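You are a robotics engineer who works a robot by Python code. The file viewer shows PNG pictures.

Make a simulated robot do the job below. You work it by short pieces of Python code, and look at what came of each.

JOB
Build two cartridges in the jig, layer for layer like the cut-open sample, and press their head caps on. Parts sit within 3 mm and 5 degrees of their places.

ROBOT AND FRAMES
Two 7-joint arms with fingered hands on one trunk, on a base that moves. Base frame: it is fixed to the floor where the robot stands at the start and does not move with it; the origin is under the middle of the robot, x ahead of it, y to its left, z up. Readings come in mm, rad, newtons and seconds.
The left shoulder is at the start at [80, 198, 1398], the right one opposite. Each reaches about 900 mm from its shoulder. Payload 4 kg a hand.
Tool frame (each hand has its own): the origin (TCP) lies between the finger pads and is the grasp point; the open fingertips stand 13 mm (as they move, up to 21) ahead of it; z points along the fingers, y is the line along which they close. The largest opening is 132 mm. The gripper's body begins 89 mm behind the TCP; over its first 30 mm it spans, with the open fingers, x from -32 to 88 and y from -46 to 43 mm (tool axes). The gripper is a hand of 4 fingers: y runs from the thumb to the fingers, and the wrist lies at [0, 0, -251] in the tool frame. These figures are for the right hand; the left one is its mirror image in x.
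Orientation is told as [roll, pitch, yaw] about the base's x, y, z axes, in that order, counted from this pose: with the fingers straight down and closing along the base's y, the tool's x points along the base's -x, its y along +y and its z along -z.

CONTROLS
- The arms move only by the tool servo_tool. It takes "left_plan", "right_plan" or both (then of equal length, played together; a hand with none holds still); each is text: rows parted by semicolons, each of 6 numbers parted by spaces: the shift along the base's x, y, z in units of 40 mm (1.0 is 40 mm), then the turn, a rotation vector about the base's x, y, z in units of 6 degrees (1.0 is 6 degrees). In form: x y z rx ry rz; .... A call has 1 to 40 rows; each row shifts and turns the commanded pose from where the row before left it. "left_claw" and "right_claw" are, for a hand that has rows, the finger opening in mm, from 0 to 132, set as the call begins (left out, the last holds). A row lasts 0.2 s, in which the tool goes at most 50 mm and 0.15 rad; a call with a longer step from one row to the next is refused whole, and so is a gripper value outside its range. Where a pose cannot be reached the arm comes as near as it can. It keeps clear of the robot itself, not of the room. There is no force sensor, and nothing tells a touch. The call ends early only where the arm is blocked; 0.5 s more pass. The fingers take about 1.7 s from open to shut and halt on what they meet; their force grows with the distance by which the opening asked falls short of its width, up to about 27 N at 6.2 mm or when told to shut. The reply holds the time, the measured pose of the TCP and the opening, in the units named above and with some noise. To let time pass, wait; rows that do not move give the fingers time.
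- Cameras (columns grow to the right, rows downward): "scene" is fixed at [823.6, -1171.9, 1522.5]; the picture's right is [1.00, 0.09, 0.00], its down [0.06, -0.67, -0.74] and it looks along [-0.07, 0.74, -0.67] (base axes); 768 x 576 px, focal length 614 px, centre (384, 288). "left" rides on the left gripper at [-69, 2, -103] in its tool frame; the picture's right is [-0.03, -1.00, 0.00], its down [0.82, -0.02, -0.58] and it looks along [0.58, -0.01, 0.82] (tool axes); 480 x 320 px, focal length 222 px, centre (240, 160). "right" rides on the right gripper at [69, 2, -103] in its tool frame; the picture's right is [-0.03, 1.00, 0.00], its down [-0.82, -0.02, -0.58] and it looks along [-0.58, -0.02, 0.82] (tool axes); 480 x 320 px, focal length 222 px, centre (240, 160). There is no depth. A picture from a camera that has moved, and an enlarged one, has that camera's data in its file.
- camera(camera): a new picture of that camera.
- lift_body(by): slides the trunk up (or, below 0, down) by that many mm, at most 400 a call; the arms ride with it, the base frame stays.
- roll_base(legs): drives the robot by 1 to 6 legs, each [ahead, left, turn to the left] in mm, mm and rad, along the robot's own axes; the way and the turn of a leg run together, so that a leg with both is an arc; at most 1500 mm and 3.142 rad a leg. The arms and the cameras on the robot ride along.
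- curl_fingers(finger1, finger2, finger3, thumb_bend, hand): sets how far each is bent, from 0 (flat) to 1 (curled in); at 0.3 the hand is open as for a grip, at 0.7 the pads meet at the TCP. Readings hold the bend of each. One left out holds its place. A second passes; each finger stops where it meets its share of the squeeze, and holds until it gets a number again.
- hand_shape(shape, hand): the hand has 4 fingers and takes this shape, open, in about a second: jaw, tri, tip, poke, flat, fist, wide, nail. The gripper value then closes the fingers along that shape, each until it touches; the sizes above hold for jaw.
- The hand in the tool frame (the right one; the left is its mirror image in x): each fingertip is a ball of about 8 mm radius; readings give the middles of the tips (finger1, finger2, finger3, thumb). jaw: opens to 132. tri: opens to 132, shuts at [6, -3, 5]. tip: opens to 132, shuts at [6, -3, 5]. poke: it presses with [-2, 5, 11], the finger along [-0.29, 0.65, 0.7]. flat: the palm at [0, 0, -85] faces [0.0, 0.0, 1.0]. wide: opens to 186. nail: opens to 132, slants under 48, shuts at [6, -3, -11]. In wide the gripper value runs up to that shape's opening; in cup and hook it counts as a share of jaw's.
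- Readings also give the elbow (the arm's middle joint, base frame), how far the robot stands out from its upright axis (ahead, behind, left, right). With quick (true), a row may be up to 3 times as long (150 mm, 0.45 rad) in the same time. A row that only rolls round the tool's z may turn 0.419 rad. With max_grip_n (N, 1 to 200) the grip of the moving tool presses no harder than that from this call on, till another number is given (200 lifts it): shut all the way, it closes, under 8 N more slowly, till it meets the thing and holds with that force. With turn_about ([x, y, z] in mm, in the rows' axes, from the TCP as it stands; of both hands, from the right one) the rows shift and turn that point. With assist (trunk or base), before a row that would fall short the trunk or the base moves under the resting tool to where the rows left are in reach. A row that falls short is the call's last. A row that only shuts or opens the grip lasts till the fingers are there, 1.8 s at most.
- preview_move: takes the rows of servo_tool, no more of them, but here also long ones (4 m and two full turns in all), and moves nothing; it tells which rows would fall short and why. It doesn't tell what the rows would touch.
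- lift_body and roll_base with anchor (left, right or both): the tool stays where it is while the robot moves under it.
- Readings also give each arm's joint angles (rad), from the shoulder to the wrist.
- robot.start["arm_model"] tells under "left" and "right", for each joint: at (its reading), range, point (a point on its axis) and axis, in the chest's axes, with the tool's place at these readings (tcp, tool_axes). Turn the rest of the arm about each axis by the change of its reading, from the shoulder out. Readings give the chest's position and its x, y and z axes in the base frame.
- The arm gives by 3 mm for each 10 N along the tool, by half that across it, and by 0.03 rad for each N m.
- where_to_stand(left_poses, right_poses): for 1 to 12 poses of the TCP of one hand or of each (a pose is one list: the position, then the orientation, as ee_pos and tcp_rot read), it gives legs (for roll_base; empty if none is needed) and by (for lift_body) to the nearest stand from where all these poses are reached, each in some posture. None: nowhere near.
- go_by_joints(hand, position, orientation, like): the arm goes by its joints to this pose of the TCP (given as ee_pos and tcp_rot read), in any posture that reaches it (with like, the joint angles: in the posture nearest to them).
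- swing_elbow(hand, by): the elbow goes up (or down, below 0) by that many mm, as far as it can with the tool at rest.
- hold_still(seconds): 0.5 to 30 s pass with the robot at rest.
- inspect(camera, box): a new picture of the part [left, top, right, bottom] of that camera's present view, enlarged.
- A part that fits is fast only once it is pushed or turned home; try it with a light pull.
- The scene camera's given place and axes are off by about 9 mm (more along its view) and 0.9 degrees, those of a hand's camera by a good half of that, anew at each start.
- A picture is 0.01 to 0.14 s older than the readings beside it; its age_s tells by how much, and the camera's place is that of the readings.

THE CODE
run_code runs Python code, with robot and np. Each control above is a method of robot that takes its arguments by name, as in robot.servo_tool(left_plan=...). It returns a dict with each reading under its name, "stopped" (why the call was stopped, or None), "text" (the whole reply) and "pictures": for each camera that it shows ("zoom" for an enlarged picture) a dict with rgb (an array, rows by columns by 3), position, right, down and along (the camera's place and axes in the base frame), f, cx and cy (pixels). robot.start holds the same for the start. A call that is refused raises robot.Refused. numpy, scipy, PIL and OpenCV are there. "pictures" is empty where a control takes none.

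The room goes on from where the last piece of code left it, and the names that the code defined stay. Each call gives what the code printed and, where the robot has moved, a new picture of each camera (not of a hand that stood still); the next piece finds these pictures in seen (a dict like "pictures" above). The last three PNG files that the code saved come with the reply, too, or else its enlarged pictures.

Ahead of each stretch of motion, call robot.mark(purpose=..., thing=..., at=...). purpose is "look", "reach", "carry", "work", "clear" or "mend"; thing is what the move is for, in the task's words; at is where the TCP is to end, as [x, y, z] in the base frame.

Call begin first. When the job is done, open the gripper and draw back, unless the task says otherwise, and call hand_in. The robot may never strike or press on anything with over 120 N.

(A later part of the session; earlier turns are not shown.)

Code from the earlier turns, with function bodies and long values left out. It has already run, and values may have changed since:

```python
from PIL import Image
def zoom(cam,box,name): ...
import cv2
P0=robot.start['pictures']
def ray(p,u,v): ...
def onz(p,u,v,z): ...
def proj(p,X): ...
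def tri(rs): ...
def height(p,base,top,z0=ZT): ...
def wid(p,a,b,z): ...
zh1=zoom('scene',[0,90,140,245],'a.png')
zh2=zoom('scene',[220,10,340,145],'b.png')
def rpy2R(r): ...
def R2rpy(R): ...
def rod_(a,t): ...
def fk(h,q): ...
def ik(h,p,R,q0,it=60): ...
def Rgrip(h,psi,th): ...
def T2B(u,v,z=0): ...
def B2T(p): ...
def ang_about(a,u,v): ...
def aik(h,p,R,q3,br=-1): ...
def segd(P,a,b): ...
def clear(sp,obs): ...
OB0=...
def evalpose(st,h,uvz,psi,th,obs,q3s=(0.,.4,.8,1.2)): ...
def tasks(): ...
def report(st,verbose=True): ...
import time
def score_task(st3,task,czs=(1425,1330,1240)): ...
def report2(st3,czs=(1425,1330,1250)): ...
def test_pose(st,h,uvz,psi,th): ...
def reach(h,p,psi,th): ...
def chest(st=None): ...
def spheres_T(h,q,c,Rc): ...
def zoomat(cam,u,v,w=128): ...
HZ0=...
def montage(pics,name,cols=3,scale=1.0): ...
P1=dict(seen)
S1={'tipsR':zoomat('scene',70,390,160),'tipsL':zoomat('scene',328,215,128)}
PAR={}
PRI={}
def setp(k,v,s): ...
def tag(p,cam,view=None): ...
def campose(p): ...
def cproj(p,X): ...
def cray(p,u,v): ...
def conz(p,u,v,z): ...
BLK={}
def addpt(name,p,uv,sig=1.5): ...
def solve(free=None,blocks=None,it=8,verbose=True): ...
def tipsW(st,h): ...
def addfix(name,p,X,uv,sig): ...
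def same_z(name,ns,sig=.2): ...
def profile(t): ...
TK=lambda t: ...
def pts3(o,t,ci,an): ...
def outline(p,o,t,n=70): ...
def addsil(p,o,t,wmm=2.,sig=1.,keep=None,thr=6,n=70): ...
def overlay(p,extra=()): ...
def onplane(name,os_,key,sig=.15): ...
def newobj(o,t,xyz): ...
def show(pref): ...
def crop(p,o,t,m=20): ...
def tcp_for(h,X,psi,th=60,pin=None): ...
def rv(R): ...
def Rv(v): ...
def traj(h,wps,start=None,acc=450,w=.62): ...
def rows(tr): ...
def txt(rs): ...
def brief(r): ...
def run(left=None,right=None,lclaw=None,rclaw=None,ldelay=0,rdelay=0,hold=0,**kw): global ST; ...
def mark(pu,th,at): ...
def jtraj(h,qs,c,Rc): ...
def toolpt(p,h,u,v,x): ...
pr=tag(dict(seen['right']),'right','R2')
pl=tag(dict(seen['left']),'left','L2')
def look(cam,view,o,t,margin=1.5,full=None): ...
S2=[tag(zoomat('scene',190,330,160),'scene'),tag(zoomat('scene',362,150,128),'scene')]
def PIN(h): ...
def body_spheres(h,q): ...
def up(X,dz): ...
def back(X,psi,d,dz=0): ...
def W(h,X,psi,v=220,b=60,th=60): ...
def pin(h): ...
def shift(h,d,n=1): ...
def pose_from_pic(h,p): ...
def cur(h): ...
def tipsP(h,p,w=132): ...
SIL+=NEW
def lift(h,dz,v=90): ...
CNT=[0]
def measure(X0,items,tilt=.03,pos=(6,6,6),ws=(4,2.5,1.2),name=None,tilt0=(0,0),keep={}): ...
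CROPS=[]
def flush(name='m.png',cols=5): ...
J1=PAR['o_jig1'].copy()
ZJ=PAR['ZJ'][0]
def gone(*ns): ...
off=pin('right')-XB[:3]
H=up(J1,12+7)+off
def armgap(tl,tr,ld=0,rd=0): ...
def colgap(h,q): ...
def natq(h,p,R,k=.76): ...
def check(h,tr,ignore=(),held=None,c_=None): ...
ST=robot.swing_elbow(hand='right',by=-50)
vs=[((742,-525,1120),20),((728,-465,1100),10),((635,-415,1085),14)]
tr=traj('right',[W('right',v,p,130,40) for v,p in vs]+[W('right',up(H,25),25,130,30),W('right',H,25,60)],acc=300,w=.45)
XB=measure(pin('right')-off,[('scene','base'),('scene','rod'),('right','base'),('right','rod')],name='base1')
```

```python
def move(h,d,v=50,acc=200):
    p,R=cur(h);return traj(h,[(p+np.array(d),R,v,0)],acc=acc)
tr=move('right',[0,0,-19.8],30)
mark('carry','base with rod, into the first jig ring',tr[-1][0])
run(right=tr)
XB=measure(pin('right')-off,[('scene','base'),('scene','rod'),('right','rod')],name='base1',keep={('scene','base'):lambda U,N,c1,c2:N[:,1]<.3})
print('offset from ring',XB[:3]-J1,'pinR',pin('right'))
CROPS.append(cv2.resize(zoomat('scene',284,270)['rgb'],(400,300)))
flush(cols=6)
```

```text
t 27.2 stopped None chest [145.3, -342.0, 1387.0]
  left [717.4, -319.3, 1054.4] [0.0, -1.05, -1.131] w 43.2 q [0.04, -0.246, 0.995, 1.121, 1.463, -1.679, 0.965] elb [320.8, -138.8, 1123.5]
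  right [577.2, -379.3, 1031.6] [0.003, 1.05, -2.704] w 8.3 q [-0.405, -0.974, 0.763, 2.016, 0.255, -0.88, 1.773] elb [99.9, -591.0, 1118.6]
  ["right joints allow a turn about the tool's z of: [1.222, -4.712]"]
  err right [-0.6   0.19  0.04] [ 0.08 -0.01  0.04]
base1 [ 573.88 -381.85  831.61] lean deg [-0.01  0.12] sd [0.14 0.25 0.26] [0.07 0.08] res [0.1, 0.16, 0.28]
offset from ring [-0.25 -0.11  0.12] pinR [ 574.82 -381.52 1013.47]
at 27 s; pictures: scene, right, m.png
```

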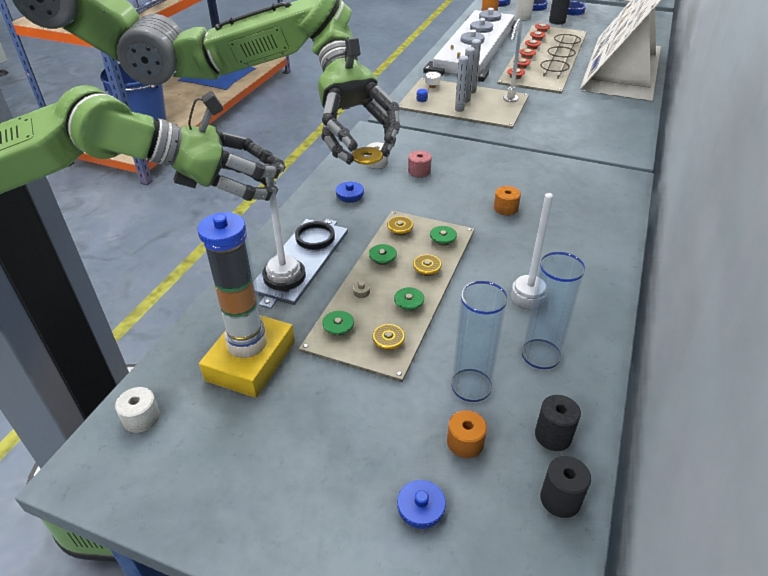

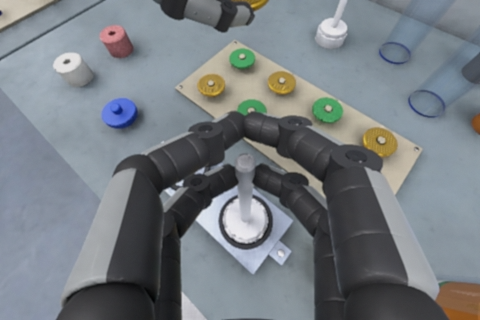

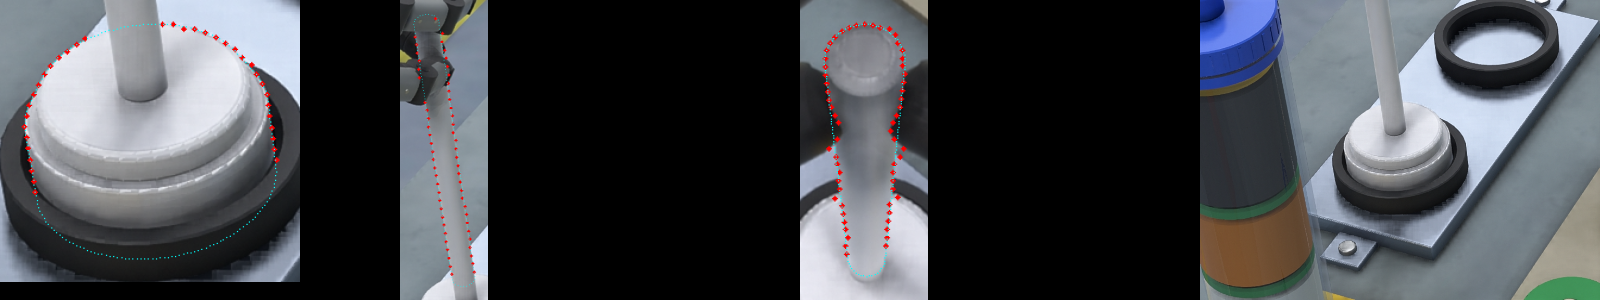

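```python
OB0['J1']=(*B2T(J1)[:2],7,1037);OB0['J1s']=(*B2T(J1)[:2],37,862)
RODH=205.2
GW=up(PAR['o_white1'],27)
p0=pin('right')
for psi in(-55,-70):
    tr=traj('right',[W('right',back(p0,25,60,5),15,120,40),W('right',(465,-540,1000),-35,220,80),W('right',back(GW,psi,12,45),psi,220,30),W('right',GW,psi,70)])
    check('right',tr,ignore=('J1','white1'))
print([int(clear(spheres_T('right',natq('right',chest()[1].T@(p-chest()[0]),chest()[1].T@R),*chest()),{'J1':OB0['J1']})[0]) for p,R in tr[:6]])
HD=up(J1,RODH+6+4.6)
tl=traj('left',[W('left',up(back(HD,-65,0),0)+[40,25,12],-65,180,30),W('left',HD,-65,100)])
check('left',tl,ignore=('J1',));armgap(tl,tr,ld=5)
```

```text
right 18 rows; least clearance -999 noIK at 6 held (999, None)
   right hand would fall short: row 6, 7, 8, 9, 10, 11, 12, 13, 14, 15 (row 6: joint 7 at its end (1 is at the shoulder); short by 14.0 mm and 0.087 rad; another posture of the arm reaches the last pose; with assist the robot looks for a place from which the rows are in reach)
   col 72 75 85 99 113 124 -- 138 142 142 140 133 121 105 86 70 63 58 55 
   q2 -1.1 -1.1 -1.1 -- -1.1 -1.1 -1.1 -1.1 -1.1 -1.1 -1.1 | q5 0.3 0.0 -0.4 -- -0.5 -0.4 -0.4 -0.6 -0.7 -0.8 -0.8 | q6 -0.8 -0.8 -1.1 -- -1.8 -2.0 -2.0 -1.6 -1.4 -1.3 -1.3
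right 19 rows; least clearance -999 noIK at 6 held (999, None)
   right hand would fall short: row 6, 7, 8, 9, 10, 11, 12, 13, 14, 15, 16 (row 6: joint 7 at its end (1 is at the shoulder); short by 15.0 mm and 0.087 rad; another posture of the arm reaches the last pose; with assist the robot looks for a place from which the rows are in reach)
   col 72 75 86 99 114 125 -- 140 142 143 140 133 126 114 101 87 75 71 68 66 
   q2 -1.1 -1.1 -1.1 -- -1.1 -1.1 -1.1 -1.1 -1.1 -1.1 -1.1 | q5 0.3 0.0 -0.4 -- -0.5 -0.4 -0.3 -0.4 -0.5 -0.6 -0.6 | q6 -0.8 -0.8 -1.1 -- -1.8 -2.0 -2.1 -2.0 -1.8 -1.7 -1.7
[27, 27, 27, 30, 34, 39]
left 8 rows; least clearance 115 sample at 8 held (999, None)
   every row is in reach
   col 73 69 55 38 28 33 39 45 47 
   q2 -0.2 -0.3 -0.6 -0.7 -0.8 -0.8 | q5 1.5 1.4 1.4 1.3 1.3 1.3 | q6 -1.7 -1.7 -1.7 -1.6 -1.5 -1.5
arm gap (66, 0)
at 27 s; pictures: scene
```

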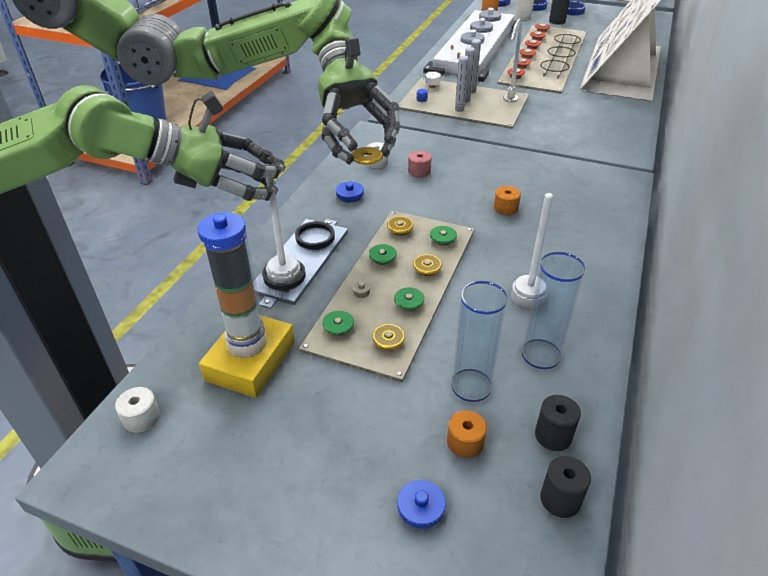

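```python
def natq(h,p,R,k=.76):
    q=None
    for q3 in(.8,.4,0.,1.2,-.35):
        q=aik(h,p,R,q3)
        if q is not None: break
    if q is None: return None
    for st in(1,1,.5,.25):
        q3=np.clip(q[2]+st*(k*q[3]-q[2])/1.55,-.4,1.6)
        if abs(q3-q[2])<.04: break
        q2=aik(h,p,R,q3)
        if q2 is not None: q=q2
    return q
def posepen(h,X,psi,obs,held,c,Rc,th=60,cl=32,other=None):
    p,R=tcp_for(h,X,psi,th);q=natq(h,Rc.T@(p-c),Rc.T@R)
    if q is None: return 400,None
    sp=spheres_T(h,q,c,Rc);pen=max(0,cl-clear(sp,obs)[0])+max(0,14-colgap(h,q))
    pen+=100*(max(0,abs(q[4])-2.5)+max(0,abs(q[6])-2.6)+max(0,abs(q[5])-2.5)+max(0,.4-abs(q[5]))+max(0,q[3]-2.35))
    b=body_spheres(h,q);e=b[11:];pen+=max(0,25-(np.linalg.norm(np.maximum(np.abs(e[:,:3]-[-50,0,-30])-[140,120,150],0),axis=1)-e[:,3]).min())
    if other is not None: pen+=max(0,40-(np.linalg.norm(b[:,None,:3]-other[None,:,:3],axis=2)-b[:,None,3]-other[None,:,3]).min())
    if held:
        T=B2T(np.array(X,float))
        pen+=max(0,25-min(max(np.hypot(T[0]-u,T[1]-v)-rr-held[0],T[2]-held[1]-top) for u,v,rr,top in obs.values()))
    return pen,q
def optvias(h,A,B,vias,ignore=(),held=None,c_=None,iters=350,other=None,seed=0):
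    c,Rc=chest();c=c if c_ is None else c_;obs={k:v for k,v in OB0.items() if k not in ignore};rng=np.random.default_rng(seed)
    def cost(V):
        P=np.vstack([A,V,B]);D=np.diff(P,axis=0)*[1,1,1,3.2];L=np.linalg.norm(D,axis=1);s=np.r_[0,np.cumsum(L)];pen=0;qp=None
        for t in np.linspace(0,s[-1],15)[1:-1]:
            x=np.array([np.interp(t,s,P[:,j]) for j in range(4)]);pe,q=posepen(h,x[:3],x[3],obs,held,c,Rc,other=other);pen+=pe
            if q is not None and qp is not None: pen+=60*max(0,np.abs(q-qp).max()-.7)
            qp=q
        return s[-1]+5*pen,pen
    V=np.array(vias,float);best=cost(V);sg=40
    for i in range(iters):
        V2=V+rng.normal(size=V.shape)*[sg,sg,sg,sg/3]*(rng.random(V.shape)<.6);k=cost(V2)
        if k[0]<best[0]: V,best=V2,k
        sg=max(7,sg*.994)
    print('vias',V.round().tolist(),'cost',np.round(best));return V
t0=time.time()
A=[*back(p0,25,45,5),22]
for psi,v0 in((-50,[(520,-480,1120,0),(480,-620,1100,-35)]),(-40,[(480,-470,1000,5),(450,-600,950,-25)]),(-65,[(520,-480,1120,0),(480,-620,1100,-45)])):
    V=optvias('right',A,[*back(GW,psi,10,40),psi],v0,ignore=('white1',));print(time.time()-t0)
```

```text
vias [[663.0, -435.0, 1176.0, 23.0], [456.0, -477.0, 941.0, -49.0]] cost [2745.  388.]
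10.275938749313354
vias [[431.0, -533.0, 927.0, 13.0], [525.0, -779.0, 910.0, 36.0]] cost [888.  28.]
21.283738374710083
vias [[713.0, -490.0, 1212.0, 13.0], [459.0, -515.0, 1031.0, -49.0]] cost [3117.  449.]
31.836817741394043
at 27 s; pictures: none, as the robot has not moved
```

```python
c,Rc=chest()
for dx,dy in((-110,0),(-150,0),(-150,-40)):
    d=np.array([dx,dy,0]);A=[*(p0+d),25]
    for psi in(-45,-60):
        print(d,psi,posepen('right',GW,psi,{k:v for k,v in OB0.items() if k!='white1'},None,c+d,Rc))
        V=optvias('right',A,[*back(GW,psi,10,40),psi],[(450,-540,960,-15)],ignore=('white1',),c_=c+d,iters=120)
```

```text
[-110    0    0] -45 (np.float64(35.098719910925304), array([ 0.01, -1.03,  1.07,  1.17, -0.96, -0.85, -2.95]))
vias [[442.0, -634.0, 936.0, -25.0]] cost [751.  70.]
[-110    0    0] -60 (np.float64(10.368675734864263), array([-0.15, -0.81,  0.92,  1.19, -0.74, -1.33, -2.7 ]))
vias [[430.0, -666.0, 934.0, -32.0]] cost [2565.  423.]
[-150    0    0] -45 (np.float64(38.055989978928295), array([ 0.01, -0.92,  1.12,  1.03, -0.94, -0.86, -2.98]))
vias [[425.0, -621.0, 963.0, -21.0]] cost [777.  74.]
[-150    0    0] -60 (np.float64(15.50386335276106), array([-0.13, -0.65,  0.86,  1.13, -0.72, -1.32, -2.76]))
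vias [[464.0, -584.0, 920.0, -15.0]] cost [2750.  462.]
[-150  -40    0] -45 (np.float64(29.554084651601144), array([-0.18, -0.82,  0.92,  1.2 , -0.82, -1.08, -2.9 ]))
vias [[445.0, -689.0, 904.0, -28.0]] cost [725.  66.]
[-150  -40    0] -60 (np.float64(2.752417539045915), array([-0.28, -0.62,  0.85,  1.11, -0.65, -1.49, -2.63]))
vias [[443.0, -659.0, 924.0, -20.0]] cost [2505.  416.]
at 27 s; pictures: none, as the robot has not moved
```

```python
obsW={k:v for k,v in OB0.items() if k!='white1'}
for psi in(20,30,40,50,60,70): print(psi,posepen('right',GW,psi,obsW,None,c,Rc))
HW=up(J1,RODH+8+27)
VW=optvias('right',[*up(GW,40),55],[*up(HW,8),25],[(600,-730,1080,35),(715,-560,1120,22),(700,-455,1100,14)],ignore=('white1','J1'),held=(25,27),iters=500)
```

```text
20 (0, array([ 1.53, -0.79,  0.91,  1.18,  1.69, -2.08,  0.33]))
30 (0, array([ 1.48, -0.65,  0.86,  1.13,  1.77, -2.27,  0.4 ]))
40 (0, array([ 1.42, -0.51,  0.8 ,  1.08,  1.86, -2.45,  0.48]))
50 (np.float64(14.199018258917073), array([ 1.35, -0.39,  0.76,  1.  ,  1.96, -2.64,  0.57]))
60 (np.float64(30.924782507406245), array([ 1.28, -0.31,  0.8 ,  0.85,  2.05, -2.81,  0.61]))
70 (np.float64(23.98844683307848), array([ 1.21, -0.25,  1.03,  0.45,  1.88, -2.74,  0.38]))
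vias [[681.0, -687.0, 990.0, 18.0], [730.0, -504.0, 1120.0, 33.0], [708.0, -451.0, 1117.0, 33.0]] cost [790.  10.]
at 27 s; pictures: none, as the robot has not moved
```

```python
PSW=36
tr=traj('right',[W('right',up(p0,55)+[8,-4,0],25,140,30),W('right',(700,-460,1115),25,200,50),W('right',(728,-545,1120),25,220,60),W('right',(650,-715,1010),24,230,90),W('right',back(GW,PSW,-15,50),PSW,230,30),W('right',GW,PSW,60)])
check('right',tr,ignore=('white1',))
tl=traj('left',[W('left',HD+[40,20,12],-65,180,30),W('left',HD,-65,90)])
for ld in(6,8,10): armgap(tl,tr,ld=ld)
```

```text
right 22 rows; least clearance 25 J1 at 2 held (999, None)
   every row is in reach
   col 72 71 69 58 40 24 8 8 24 28 24 22 23 33 37 43 54 68 82 87 89 91 93 
   q2 -1.1 -1.1 -1.1 -0.8 -0.6 -0.5 -0.5 -0.6 -0.7 -0.7 -0.6 -0.6 -0.6 | q5 0.3 0.3 0.6 0.8 1.1 1.3 1.5 1.6 1.8 1.9 1.9 1.8 1.8 | q6 -0.8 -0.9 -1.1 -1.3 -1.5 -1.6 -1.7 -1.9 -2.1 -2.4 -2.4 -2.4 -2.4
arm gap (44, 4)
arm gap (44, 4)
arm gap (44, 4)
at 27 s; pictures: scene
```

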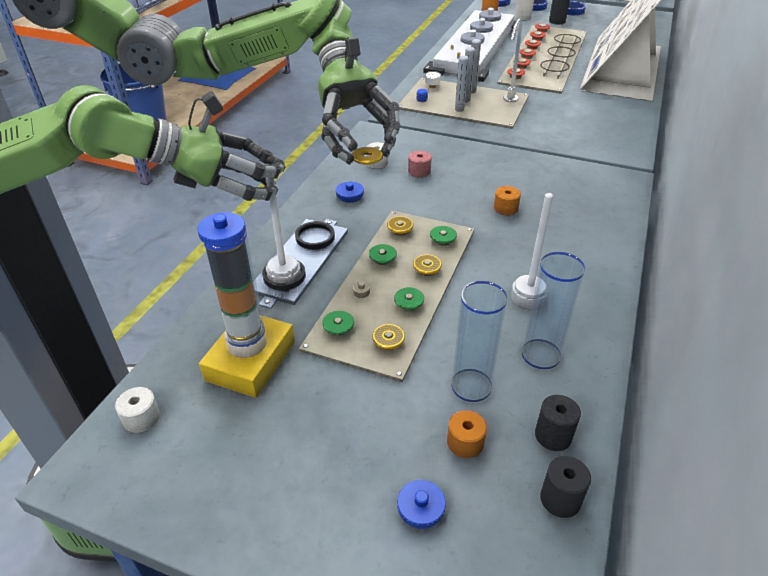

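```python
tr=traj('right',[W('right',up(p0,55)+[8,-4,0],25,140,30),W('right',(716,-462,1112),25,200,50),W('right',(740,-545,1118),25,200,60),W('right',(655,-715,1010),24,230,90),W('right',back(GW,PSW,-15,50),PSW,230,30),W('right',GW,PSW,60)])
check('right',tr,ignore=('white1',));armgap(tl,tr,ld=9)
mark('clear','base with rod',pin('right'))
run(right=shift('right',[0,0,0],2),rclaw=70)
mark('reach','white block (right hand); gold mesh disc to the rod (left hand)',tr[-1][0])
run(left=tl,right=tr,ldelay=9)
KB={('scene','base'):lambda U,N,c1,c2:N[:,1]<.3}
def rodpos(J,cams=(('scene','base'),('scene','rod')),name='rod'):
    return measure(J,list(cams),tilt=.002,pos=(1.5,1.5,.2),ws=(2.5,1.5,1),name=name,keep=KB)
XR=rodpos(J1);XD=measure(pin('left')-[0,0,4.6],[('scene','disc'),('left','disc')],name='disc')
print('disc - rod',XD[:3]-up(XR,RODH),' pinR-white',pin('right')-GW)
XW=measure(PAR['o_white1'],[('right','white')],tilt=.001,pos=(3,3,.1),name='white1');print(PAR['o_white1'])
flush()
```

```text
right 23 rows; least clearance 25 J1 at 2 held (999, None)
   every row is in reach
   col 72 71 69 59 42 26 14 7 25 34 33 29 26 26 35 37 45 55 69 82 87 89 92 93 
   q2 -1.1 -1.1 -1.1 -0.8 -0.5 -0.5 -0.5 -0.5 -0.6 -0.7 -0.6 -0.6 -0.6 | q5 0.3 0.3 0.6 0.8 1.0 1.2 1.4 1.6 1.7 1.9 1.9 1.8 1.8 | q6 -0.8 -0.9 -1.1 -1.3 -1.5 -1.6 -1.6 -1.8 -2.0 -2.3 -2.4 -2.4 -2.4
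arm gap (41, 4)
t 28.4 stopped None chest [145.8, -342.2, 1387.0]
  left [717.8, -319.4, 1054.2] [0.0, -1.05, -1.131] w 42.9 q [0.04, -0.246, 0.995, 1.121, 1.463, -1.681, 0.965] elb [320.8, -138.8, 1123.5]
  right [579.1, -379.0, 1029.2] [0.003, 1.049, -2.704] w 69.8 q [-0.405, -0.974, 0.763, 2.016, 0.255, -0.878, 1.773] elb [99.9, -591.0, 1118.6]
  ["right joints allow a turn about the tool's z of: [1.222, -4.712]"]
  err right [-0.6  -0.14 -0.87] [ 0.04  0.11 -0.02]
t 33.5 stopped None chest [145.5, -341.5, 1392.5]
  left [576.4, -386.2, 1063.6] [0.002, -1.05, -1.133] w 43.2 q [-0.183, -0.81, 1.112, 1.59, 1.276, -1.482, 1.04] elb [185.5, -133.8, 1129.0]
  right [437.1, -683.6, 866.2] [0.0, 1.052, -2.514] w 69.8 q [1.463, -0.52, 0.71, 1.178, 1.852, -2.424, 0.478] elb [223.9, -520.5, 1085.1]
  ["left joints allow a turn about the tool's z of: [4.189, -2.094]", "right joints allow a turn about the tool's z of: [2.967, -3.665]"]
  err left [ 0.52  0.48 -0.8 ] [-0.2  -0.07  0.18]
  err right [-1.45 -0.09 -1.57] [ 0.13 -0.13  0.03]
rod [ 573.84 -381.73  831.5 ] lean deg [-0.02  0.02] sd [0.15 0.35 0.2 ] [0.06 0.11] res [0.11, 0.23]
disc [ 575.05 -380.86 1041.68] lean deg [-0.73  0.54] sd [0.08 0.08 0.09] [0.41 0.27] res [0.21, 0.21]
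disc - rod [1.2  0.87 4.98]  pinR-white [-1.41 -0.05 -1.59]
white1 [ 434.42 -686.91  821.46] lean deg [-0.01 -0.01] sd [0.13 0.11 0.1 ] [0.06 0.06] res [0.44]
[ 435.13 -686.59  821.53]
at 33 s; pictures: scene, right, left, m.png
```

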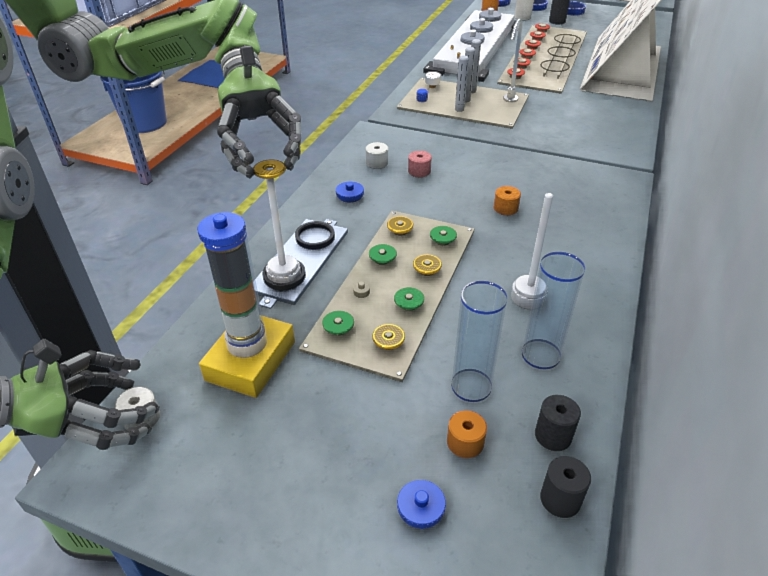

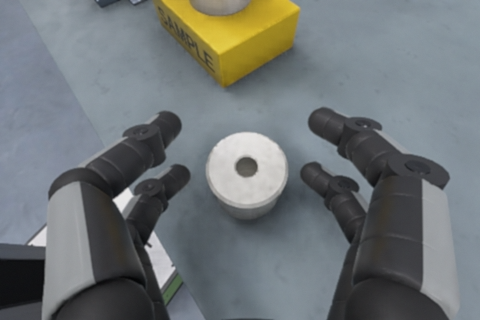

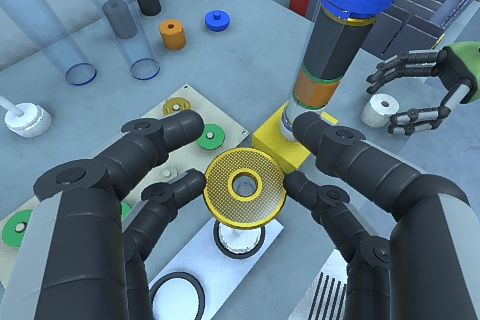

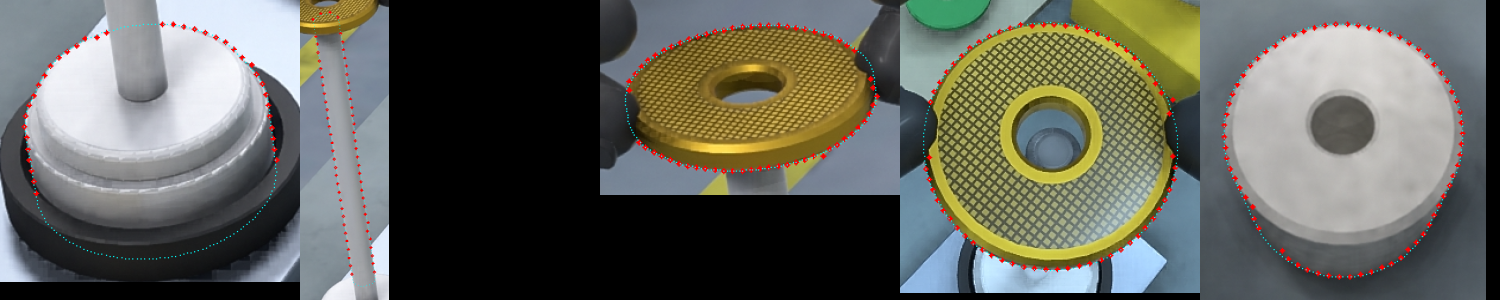

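```python
def thread(h,dxy,dzs,vs,acc=300):
    p,R=cur(h);d=np.array([dxy[0],dxy[1],0.])
    return traj(h,[(p+d+[0,0,-1.0],R,20,.5)]+[(p+d+[0,0,dz],R,v,3) for dz,v in zip(dzs,vs)],acc=acc)
tl=thread('left',XR[:2]-XD[:2],[-16],[25])
mark('carry','gold mesh disc, onto the rod (right hand grips the white block)',tl[-1][0])
run(left=tl,right=shift('right',[.5,0,0]),rclaw=43)
XD=measure(pin('left')-[0,0,4.6],[('scene','disc'),('left','disc')],name='disc');XR=rodpos(J1)
print('disc - rod',XD[:3]-up(XR,RODH),ST['right_fingertips'])
XW=measure(XW,[('right','white'),('scene','white')],name='white1');print(pin('right')-XW[:3])
flush(cols=6)
```

```text
t 34.8 stopped None chest [145.5, -341.4, 1392.5]
  left [574.6, -389.4, 1047.8] [0.001, -1.05, -1.133] w 43.0 q [-0.192, -0.803, 1.077, 1.576, 1.265, -1.438, 0.997] elb [181.4, -137.1, 1123.3]
  right [437.6, -683.9, 865.7] [-0.001, 1.048, -2.513] w 43.2 q [1.461, -0.517, 0.707, 1.178, 1.848, -2.421, 0.475] elb [223.9, -520.5, 1085.1]
  ["left joints allow a turn about the tool's z of: [4.189, -2.269]", "right joints allow a turn about the tool's z of: [2.967, -3.665]"]
  err left [-0.32 -1.71  0.44] [ 0.08 -0.04 -0.1 ]
  err right [-0.05 -0.3  -0.45] [-0.05  0.03 -0.01]
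disc [ 573.53 -383.45 1026.06] lean deg [-0.64  0.56] sd [0.08 0.08 0.09] [0.39 0.27] res [0.12, 0.21]
rod [ 573.73 -381.65  831.49] lean deg [-0.1  -0.05] sd [0.15 0.35 0.2 ] [0.07 0.11] res [0.12, 0.15]
disc - rod [ -0.2   -1.8  -10.63] [[18.0, 26.0, 3.9], [-18.1, 30.8, 5.8], [-18.1, -30.9, 6.5], [18.1, -28.2, 5.3]]
white1 [ 434.42 -685.81  820.88] lean deg [-0.   -0.37] sd [0.18 0.2  0.16] [0.46 0.44] res [0.28, 0.59]
[-0.26 -1.15 25.62]
at 35 s; pictures: scene, right, left, m.png
```

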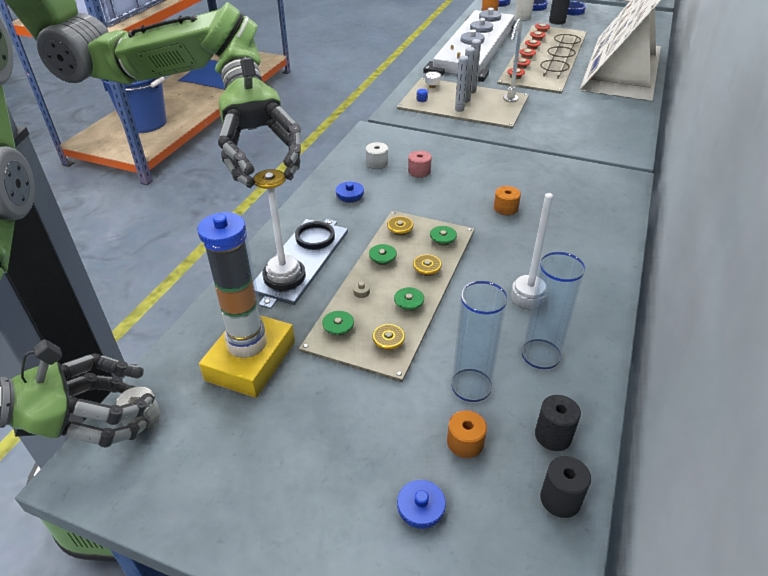

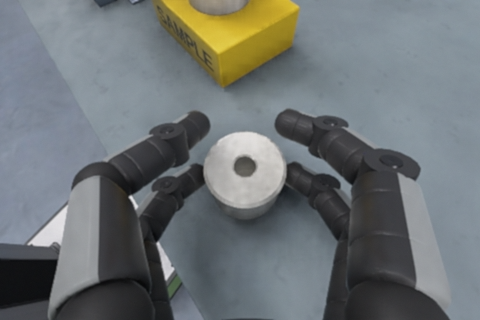

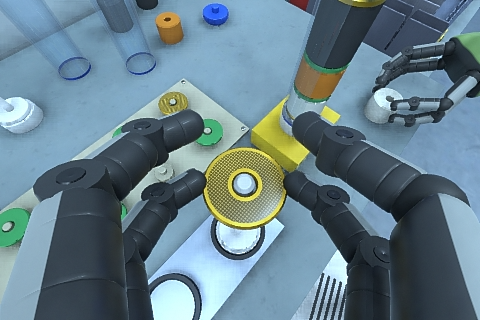

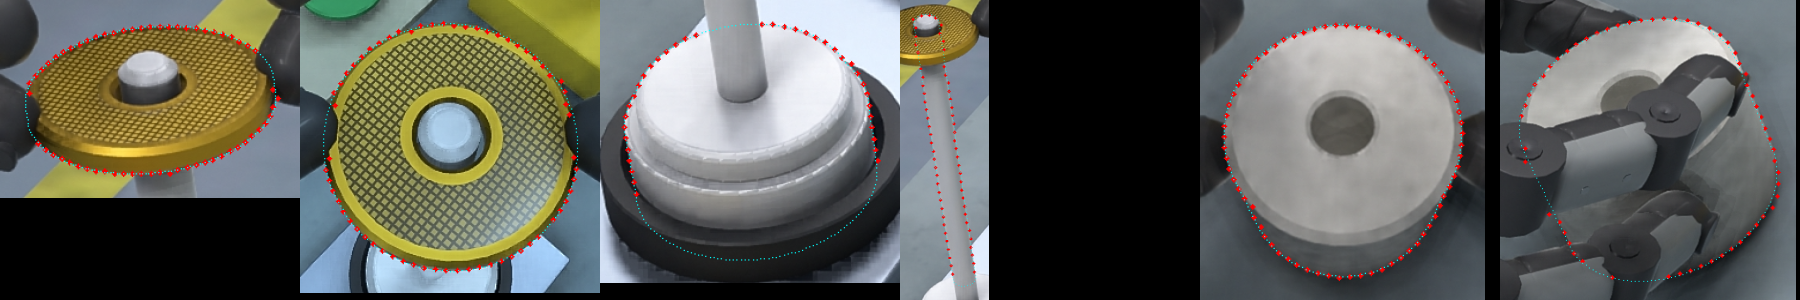

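```python
gone('white1')
ZB=ZJ+29.7
p,R=cur('left');dz=ZB+.6-XD[2];d=np.array([.2,1.1,0])
tl=traj('left',[(p+d+[0,0,-8],R,60,3),(p+d+[0,0,dz+12],R,130,3),(p+d+[0,0,dz],R,35,0)],acc=300)
p0=pin('right')
tr=traj('right',[W('right',up(p0,45),PSW,120,30),W('right',(650,-720,1020),24,200,90),W('right',(705,-650,1090),24,200,60)])
check('left',tl,ignore=('J1','J1s'));check('right',tr,held=(25,27));armgap(tl,tr)
mark('carry','gold mesh disc down the rod (left hand), white block toward the jig (right hand)',tl[-1][0])
run(left=tl,right=tr)
XD=measure(pin('left')-[0,0,4.6],[('scene','disc'),('left','disc')],name='disc')
print('disc - seat',XD[:3]-[*XR[:2],ZB])
XW=measure(pin('right')-[0,0,25.5],[('right','white'),('scene','white')],name='white1');print(pin('right')-XW[:3])
CROPS.append(cv2.resize(zoomat('scene',284,260)['rgb'],(400,300)))
flush(cols=6)
```

```text
left 10 rows; least clearance 113 sample at 0 held (999, None)
   every row is in reach
   col 49 49 48 48 48 48 48 48 48 48 48 
   q2 -0.8 -0.8 -0.8 -0.7 -0.7 -0.6 -0.6 | q5 1.3 1.3 1.3 1.3 1.3 1.4 1.4 | q6 -1.4 -1.4 -1.3 -1.2 -1.1 -1.1 -1.1
right 13 rows; least clearance 52 sample at 6 held (80, 'sample')
   every row is in reach
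   col 94 94 93 84 69 58 49 41 42 35 33 34 38 40 
   q2 -0.5 -0.6 -0.6 -0.6 -0.5 -0.4 -0.4 -0.4 | q5 1.8 1.9 1.8 1.7 1.6 1.5 1.4 1.4 | q6 -2.4 -2.4 -2.3 -2.0 -1.8 -1.7 -1.7 -1.7
arm gap (215, 3)
t 37.8 stopped None chest [146.6, -342.4, 1390.5]
  left [575.5, -386.4, 883.4] [0.001, -1.051, -1.131] w 43.0 q [-0.182, -0.602, 0.761, 1.253, 1.353, -1.129, 0.482] elb [188.4, -138.4, 1093.2]
  right [707.9, -647.1, 1108.6] [0.0, 1.048, -2.718] w 43.4 q [0.623, -0.421, 1.047, 1.438, 1.374, -1.703, 1.216] elb [273.7, -573.2, 1122.0]
  ["left joints allow a turn about the tool's z of: [3.491, -2.967]", "right joints allow a turn about the tool's z of: [1.92, -4.363]"]
  err left [ 0.91  1.45 -0.74] [0.02 0.06 0.02]
  err right [0.62 0.18 1.5 ] [0.02 0.11 0.32]
disc [ 573.71 -381.3   861.51] lean deg [0.54 0.66] sd [0.11 0.12 0.21] [0.75 0.89] res [0.64, 0.95]
disc - seat [-0.03  0.35  0.35]
white1 [ 706.07 -649.19 1064.95] lean deg [0.48 0.27] sd [0.15 0.2  0.13] [0.41 0.42] res [0.08, 0.26]
[-0.48 -0.65 26.55]
at 38 s; pictures: scene, right, left, m.png
```

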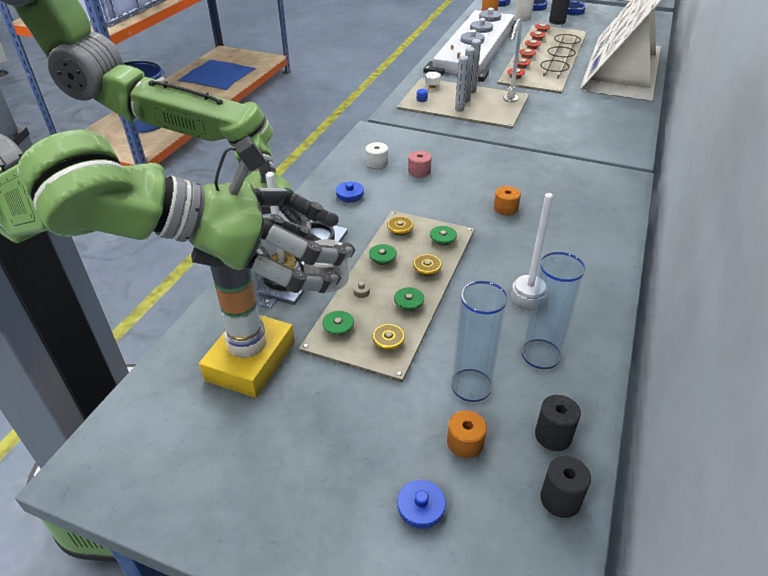

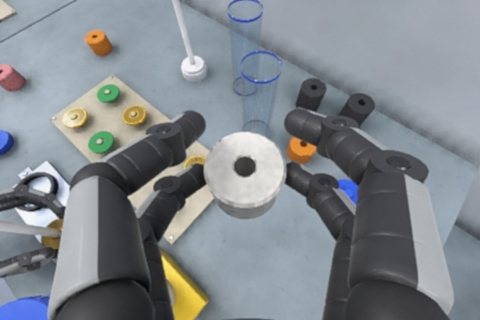

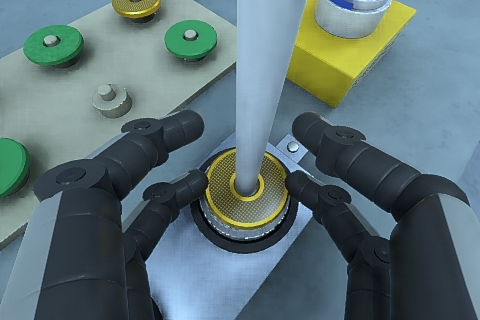

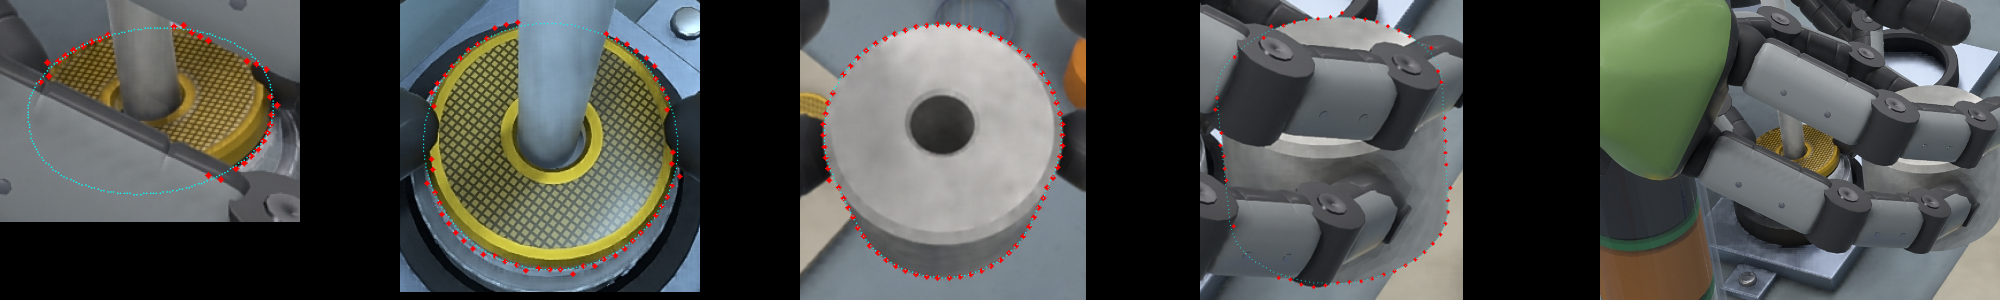

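```python
def opengrip(h,w,n=1,thing=''):
    mark('clear',thing,cur(h)[0]);return run(**{h:shift(h,[0,0,0],n),h[0]+'claw':w})
GL=up(PAR['o_g1'],2.8);PS=-84
p0=pin('left')
tl=traj('left',[W('left',back(p0,-65,62,18),-68,140,35),W('left',(660,-330,900),-80,220,60),W('left',back(GL,PS,10,32),PS,220,25),W('left',GL,PS,55)])
check('left',tl);armgap(tl,[cur('right')])
opengrip('left',70,thing='gold mesh disc')
mark('reach','green disc',tl[-1][0]);run(left=tl)
XG=measure(PAR['o_g1'],[('left','disc')],tilt=.001,pos=(3,3,.1),name='g1');print(PAR['o_g1'],'pin-disc',pin('left')-up(XG,2.8))
CROPS.append(cv2.resize(zoomat('scene',284,260)['rgb'],(400,300)))
flush()
```

```text
left 12 rows; least clearance -1 J1s at 0 held (999, None)
   every row is in reach
   col 47 43 31 13 34 66 89 101 112 124 131 137 140 
   q2 -0.6 -0.7 -0.4 -0.1 0.1 0.3 0.3 0.3 | q5 1.4 1.4 1.5 1.5 1.5 1.5 1.5 1.5 | q6 -1.1 -1.3 -1.6 -1.6 -1.4 -1.3 -1.2 -1.2
arm gap (167, 10)
t 39.4 stopped None chest [146.6, -342.3, 1390.5]
  left [575.5, -386.4, 883.5] [0.001, -1.051, -1.131] w 68.8 q [-0.182, -0.602, 0.761, 1.253, 1.353, -1.129, 0.482] elb [188.4, -138.4, 1093.2]
  right [708.2, -646.9, 1108.6] [-0.003, 1.045, -2.728] w 44.0 q [0.618, -0.424, 1.047, 1.442, 1.363, -1.695, 1.22] elb [273.0, -570.7, 1121.9]
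  ["left joints allow a turn about the tool's z of: [3.491, -2.967]"]
  err left [0.01 0.09 0.11] [-0.01 -0.    0.  ]
t 42.4 stopped None chest [148.0, -342.8, 1397.1]
  left [683.7, -503.9, 859.1] [-0.006, -1.046, -1.461] w 69.3 q [-0.33, 0.34, 0.335, 0.527, 1.503, -1.216, 0.195] elb [403.2, -198.2, 1130.7]
  right [708.4, -647.2, 1109.2] [-0.003, 1.045, -2.728] w 43.3 q [0.623, -0.431, 1.038, 1.442, 1.363, -1.682, 1.199] elb [272.0, -567.8, 1127.9]
  ["left joints allow a turn about the tool's z of: [3.142, -2.967]"]
  err left [-1.13 -2.25 -2.48] [-0.    0.24 -0.18]
g1 [ 685.68 -498.79  841.17] lean deg [ 0.   -0.01] sd [0.1 0.1 0.1] [0.06 0.06] res [0.42]
[ 685.52 -498.29  841.24] pin-disc [-1.35 -1.75 -2.4 ]
at 42 s; pictures: scene, left, m.png
```

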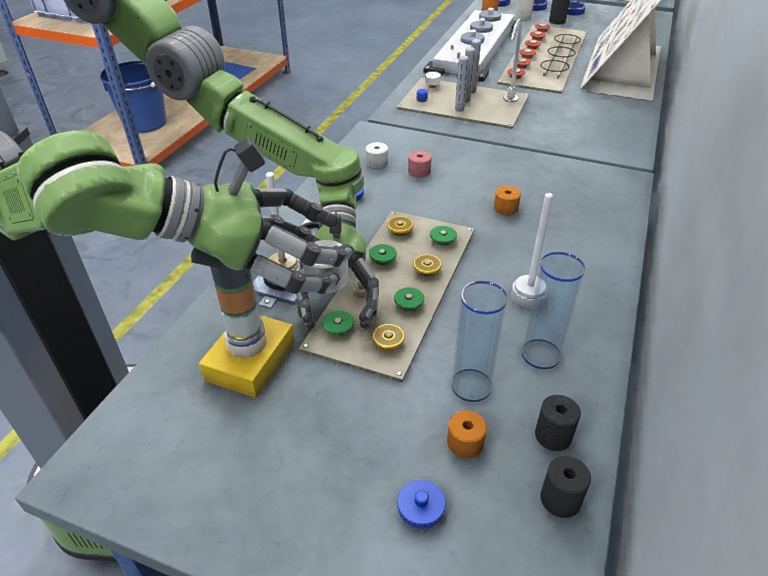

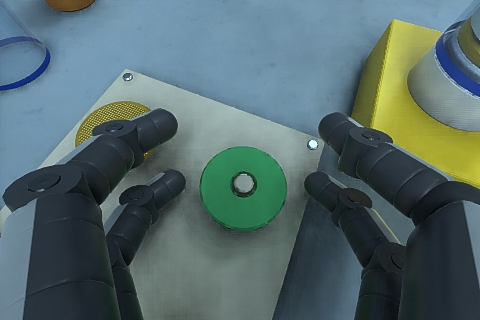

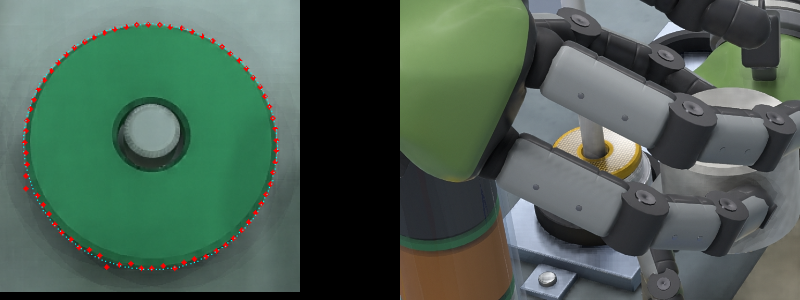

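```python
GL=up(XG,2.8)
mark('reach','green disc',cur('left')[0]+GL-pin('left'))
run(left=shift('left',GL-pin('left')))
e=pin('left')-GL;print(e)
if abs(e[2])<1.5 and np.linalg.norm(e[:2])<2.2:
    run(left=shift('left',[0,0,0]),lclaw=43)
    print(pin('left')-GL,ST['left_fingertips'])
    XD=measure(XG,[('left','disc'),('scene','disc')],name='g1');flush()
```

```text
t 42.8 stopped None chest [147.9, -342.7, 1397.1]
  left [687.5, -501.9, 863.8] [-0.006, -1.046, -1.463] w 69.3 q [-0.323, 0.332, 0.347, 0.534, 1.499, -1.229, 0.208] elb [400.8, -200.0, 1129.9]
  right [708.4, -647.1, 1109.2] [-0.003, 1.045, -2.728] w 43.3 q [0.623, -0.431, 1.038, 1.442, 1.363, -1.682, 1.199] elb [272.0, -567.8, 1127.9]
  ["left joints allow a turn about the tool's z of: [3.316, -2.967]"]
  err left [1.46 0.79 3.73] [ 0.07 -0.03  0.06]
[1.47 0.81 3.74]
at 43 s; pictures: scene, left
```

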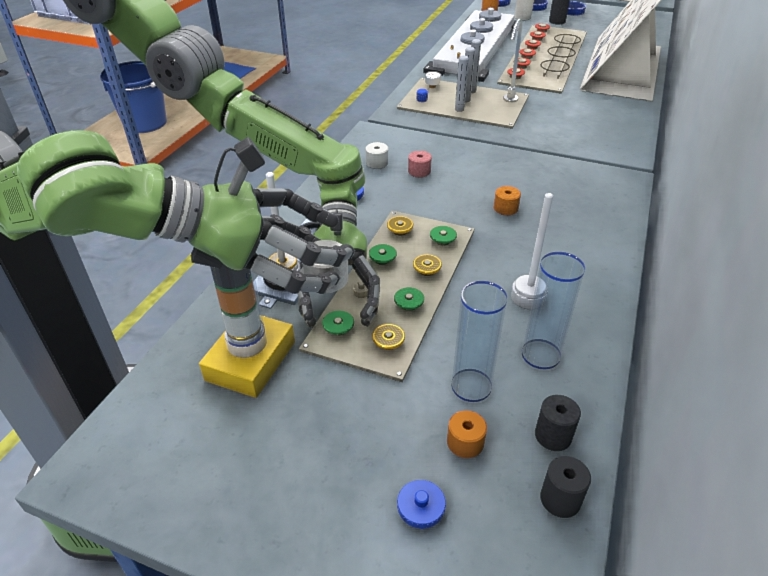

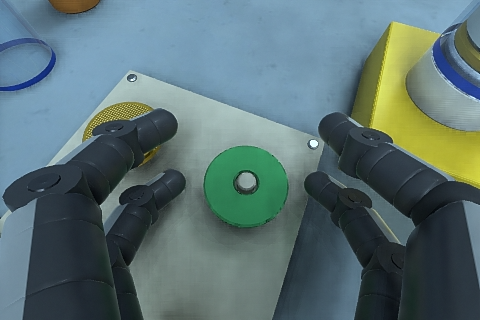

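```python
for i in range(4):
    r=robot.camera(camera='left');p=r['pictures']['left'];P,R=pose_from_pic('left',p);print(P+R@PIN('left')-GL,p['age_s']);time.sleep(.4)
print(pose_from_pic('left',seen['left'])[0],ST['left_ee_pos'])
XG2=measure(XG,[('left','disc')],tilt=.001,pos=(3,3,3),name='g1');CROPS.clear()
```

```text
[1.47 0.81 3.74] 0.047
[1.47 0.81 3.74] 0.047
[1.47 0.81 3.74] 0.047
[1.47 0.81 3.74] 0.047
[ 687.69 -502.64  865.79] [687.5, -501.9, 863.8]
g1 [ 687.   -498.85  843.25] lean deg [0. 0.] sd [0.08 0.12 0.29] [0.06 0.06] res [0.06]
at 43 s; pictures: 1053_zoom.png
```

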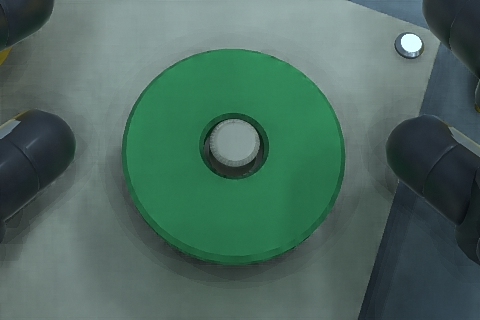

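```python
def locate(h,objs,ws=(4,2.5,1.2),sp=2.5,sr=.003,verbose=True):
    CNT[0]+=1;v='x%d'%CNT[0];full=tag(robot.camera(camera=h)['pictures'][h],h,v);setp('v_'+v,np.zeros(6),[sp]*3+[sr]*3)
    L=[(look(h,v,o,t,full=full),o,t) for o,t in objs]
    for w in ws:
        ks=[addsil(p,o,t,w) for p,o,t in L];s=solve(free={'v_'+v},blocks=[k for k in ks if k in BLK],it=4)
    for k in ks: BLK.pop(k,None)
    R=np.stack([full['right'],full['down'],full['along']],1);d=PAR['v_'+v]
    q=dict(full);q['position']=full['position']+R@d[:3];R2=R@cv2.Rodrigues(d[3:])[0];q['right'],q['down'],q['along']=R2.T
    P,Rt=pose_from_pic(h,q);P0_,_=pose_from_pic(h,full)
    if verbose: print(h,'true-given',P-P0_,'rot mrad',R@d[3:]*1e3,'sd',s['v_'+v][:3])
    CROPS.extend(crop(*x) for x in L);return P,Rt
P,R=locate('left',[('g1','disc'),('y1','disc'),('tube1','tubeb')]);print(P+R@PIN('left')-up(PAR['o_g1'],2.8))
z=tag(zoomat('scene',338,305),'scene');CROPS.clear()
Image.fromarray(overlay(z,tipsP('left',seen['left'],70))).save('a.png')
```

```text
left true-given [-1.49  0.52 -2.02] rot mrad [ 0.16 -1.39  1.09] sd [0.23 0.29 0.2 ]
[0.16 0.84 1.65]
at 43 s; pictures: a.png
```

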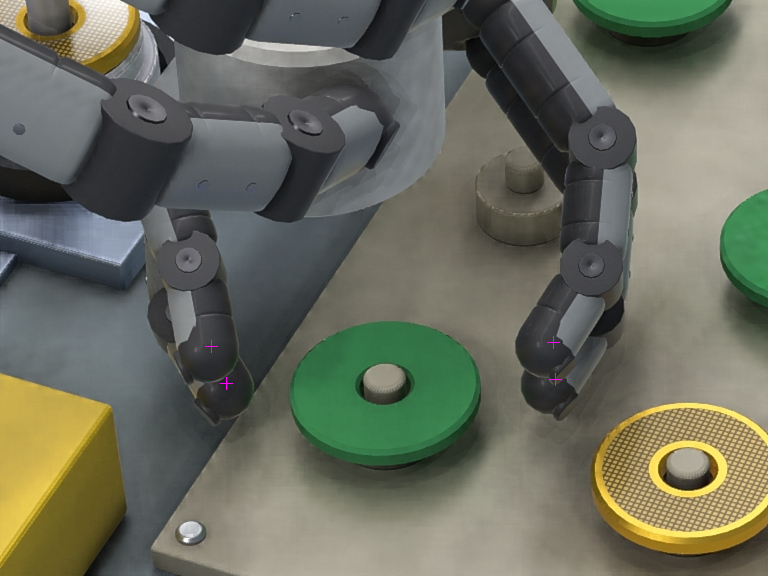

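```python
def truepose(h,p):
    R=np.stack([p['right'],p['down'],p['along']],1);d=PAR['v_'+p['view']]
    q=dict(position=p['position']+R@d[:3]);q['right'],q['down'],q['along']=(R@cv2.Rodrigues(d[3:])[0]).T
    return pose_from_pic(h,q)
def tipsT(h,p,w):
    P,R=truepose(h,p);s=1 if h=='right' else -1;y=w/2+8
    return P+np.array([[18*s,y,5],[-18*s,y,5],[-18*s,-y,5],[18*s,-y,5]])@R.T
for k in[k for k in BLK if k[0]=='fix']: del BLK[k]
def addtip(p,h,hp,w,i,uv,sig):
    uv=np.array(uv,float)+.5
    BLK[('tip',id(p),i)]=(['cam_'+p['cam'],'v_'+hp['view']],lambda:(cproj(p,tipsT(h,hp,w)[i])-uv)/sig)
for p,hp,h,w,obs,sg in [(zh1,P0['right'],'right',132,{0:(392,325),1:(470,328),2:(323,521),3:(236,518)},3),(zh2,P0['left'],'left',132,{0:(476,370),3:(414,514),2:(331,510)},3),(S1['tipsR'],P1['right'],'right',132,{2:(392,469),3:(231,461)},5),(S1['tipsL'],P1['left'],'left',132,{0:(524,127),1:(386,122),2:(299,461),3:(451,469)},5),
    (HZ0['right'][0],P0['right'],'right',132,{3:(246,90),2:(308,243)},6),(HZ0['right'][1],P0['right'],'right',132,{0:(255,72),1:(194,233)},6),(HZ0['left'][0],P0['left'],'left',132,{0:(232,78),1:(297,255)},6),(HZ0['left'][1],P0['left'],'left',132,{3:(255,82),2:(178,252)},6),
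    (S2[0],pr,'right',44,{3:(602,160),2:(546,276)},4),(S2[1],pl,'left',70,{3:(300,436),2:(282,505),0:(585,375),1:(558,440)},4)]:
    for i,uv in obs.items(): addtip(p,h,hp,w,i,uv,sg)
for k in PAR:
    if k[:2]=='v_': PRI[k]=(np.zeros(6),np.array([1,1,1,.0015,.0015,.0015]))
pl4=tag(robot.camera(camera='left')['pictures']['left'],'left','L4');pr4=tag(robot.camera(camera='right')['pictures']['right'],'right','R4')
for v in('v_L4','v_R4'): PRI[v]=(np.zeros(6),np.array([1,1,1,.0015,.0015,.0015]))
NEW=[(look('left','L4',o,t,full=pl4),o,t) for o,t in(('g1','disc'),('y1','disc'),('tube1','tubeb'))]+[(look('right','R4',o,t,full=pr4),o,t) for o,t in(('g3','disc'),('y3','disc'),('y4','disc'),('g4','disc'),('orange2','orange'),('base2','base'),('black1','black'),('black2','black'),('tube1','tubet'),('tube2','tubet'),('base2','rod'))]
for i,uv in {3:(212,350),0:(545,345),1:(548,388),2:(225,388)}.items(): addtip(z,'left',pl4,70,i,uv,4)
for w in(4,2.5,1.5):
    for p,o,t in NEW: addsil(p,o,t,w)
    sd=solve(it=3)
SIL+=NEW
show(('cam','Z','v_L','v_R','o_base','o_jig','o_g','o_y','t_'))
P,R=truepose('left',pl4);print('pin-disc',P+R@PIN('left')-up(PAR['o_g1'],2.8))
```

```text
cam_scene [-4.78 -0.25 -3.32  9.76  3.32  8.28] [0.84 0.52 1.32 0.37 0.78 0.67]
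cam_left [-3.62 -4.89  8.26  0.14  1.07  3.08] [0.33 0.39 0.34 1.12 1.02 1.2 ]
cam_right [-2.18 -1.97 -6.   -6.98 -5.22 -4.3 ] [0.36 0.35 0.48 0.78 0.78 1.11]
v_L1 [ 0.25 -0.27  0.9   0.45  0.29 -0.57] [0.5  0.55 0.44 1.22 1.19 0.95]
v_R1 [-0.57  0.34 -0.64 -0.32  0.99 -0.65] [0.67 0.61 0.5  0.92 1.03 0.83]
v_R0 [ 0.67  0.07 -0.14 -0.38 -0.28  0.46] [0.64 0.67 0.57 1.14 1.18 1.13]
v_L0 [-0.06  0.01 -0.1  -0.02  0.08  0.09] [0.93 0.7  0.78 1.49 1.49 1.49]
ZT [821.74] [0.49]
t_disc [24.87  5.57  0.93] [0.04 0.27 0.15]
t_white [24.9  39.4   1.67] [0.07 0.53 0.32]
t_orange [24.87 38.34  0.31] [0.06 0.37 0.24]
t_black [24.86 59.42  1.6 ] [0.05 0.34 0.22]
t_ring [36.82 12.05] [0.08 0.22]
t_base [28.97 21.75 25.73 29.51  2.02] [0.06 0.3  0.32 0.36 0.69]
t_rod [  6.03 204.99   2.15] [0.04 0.68 0.81]
t_tube [ 28.94 178.45   5.02] [0.06 0.3  0.11]
t_cap [29.04  5.68 17.66  0.79] [0.09 0.36 0.36 0.32]
t_knob [ 8. 19. 30.  2.] 0
ZD [841.57] [0.48]
ZJ [831.82] [0.5]
o_g1 [ 685.42 -498.21  841.58] [0.39 0.39 0.48]
o_y1 [ 766.81 -522.39  841.57] [0.44 0.41 0.48]
o_y2 [ 711.8  -409.14  841.55] [0.41 0.44 0.48]
o_g2 [ 793.18 -433.28  841.56] [0.47 0.46 0.48]
o_g3 [ 739.71 -319.4   841.58] [0.45 0.53 0.48]
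o_y3 [ 819.87 -343.23  841.55] [0.51 0.53 0.48]
o_y4 [ 764.89 -230.08  841.61] [0.52 0.63 0.49]
o_g4 [ 846.29 -254.11  841.57] [0.58 0.65 0.5 ]
o_base1 [ 653.68 -708.2   821.62] [0.42 0.45 0.49]
o_base2 [ 992.81 -389.91  821.62] [0.7  0.59 0.5 ]
o_jig1 [ 574.04 -381.87  831.83] [0.4  0.46 0.49]
o_jig2 [ 608.13 -266.96  831.82] [0.44 0.57 0.5 ]
v_R2 [-0.52 -0.47 -0.34  0.59 -0.19  0.13] [0.5  0.49 0.44 0.83 0.82 0.73]
v_L2 [ 0.24 -1.    0.16 -0.29  0.51  0.31] [0.52 0.51 0.44 1.02 1.   0.82]
v_R3 [-0.47  0.08 -0.16 -0.88 -0.15 -1.07] [0.51 0.5  0.45 0.87 0.85 0.75]
v_L3 [-0.86 -0.62 -0.23  0.12 -0.48  0.57] [0.47 0.47 0.43 1.2  1.26 0.95]
v_L4 [ 1.06  0.81  1.59 -0.09 -0.17 -0.31] [0.43 0.46 0.43 1.31 1.16 0.98]
v_R4 [-0.   -0.63  0.22  0.78 -0.93  0.95] [0.49 0.5  0.44 0.84 0.82 0.75]
pin-disc [0.64 0.2  1.57]
at 43 s; pictures: 1072_zoom.png, 1073_zoom.png, 1074_zoom.png
```

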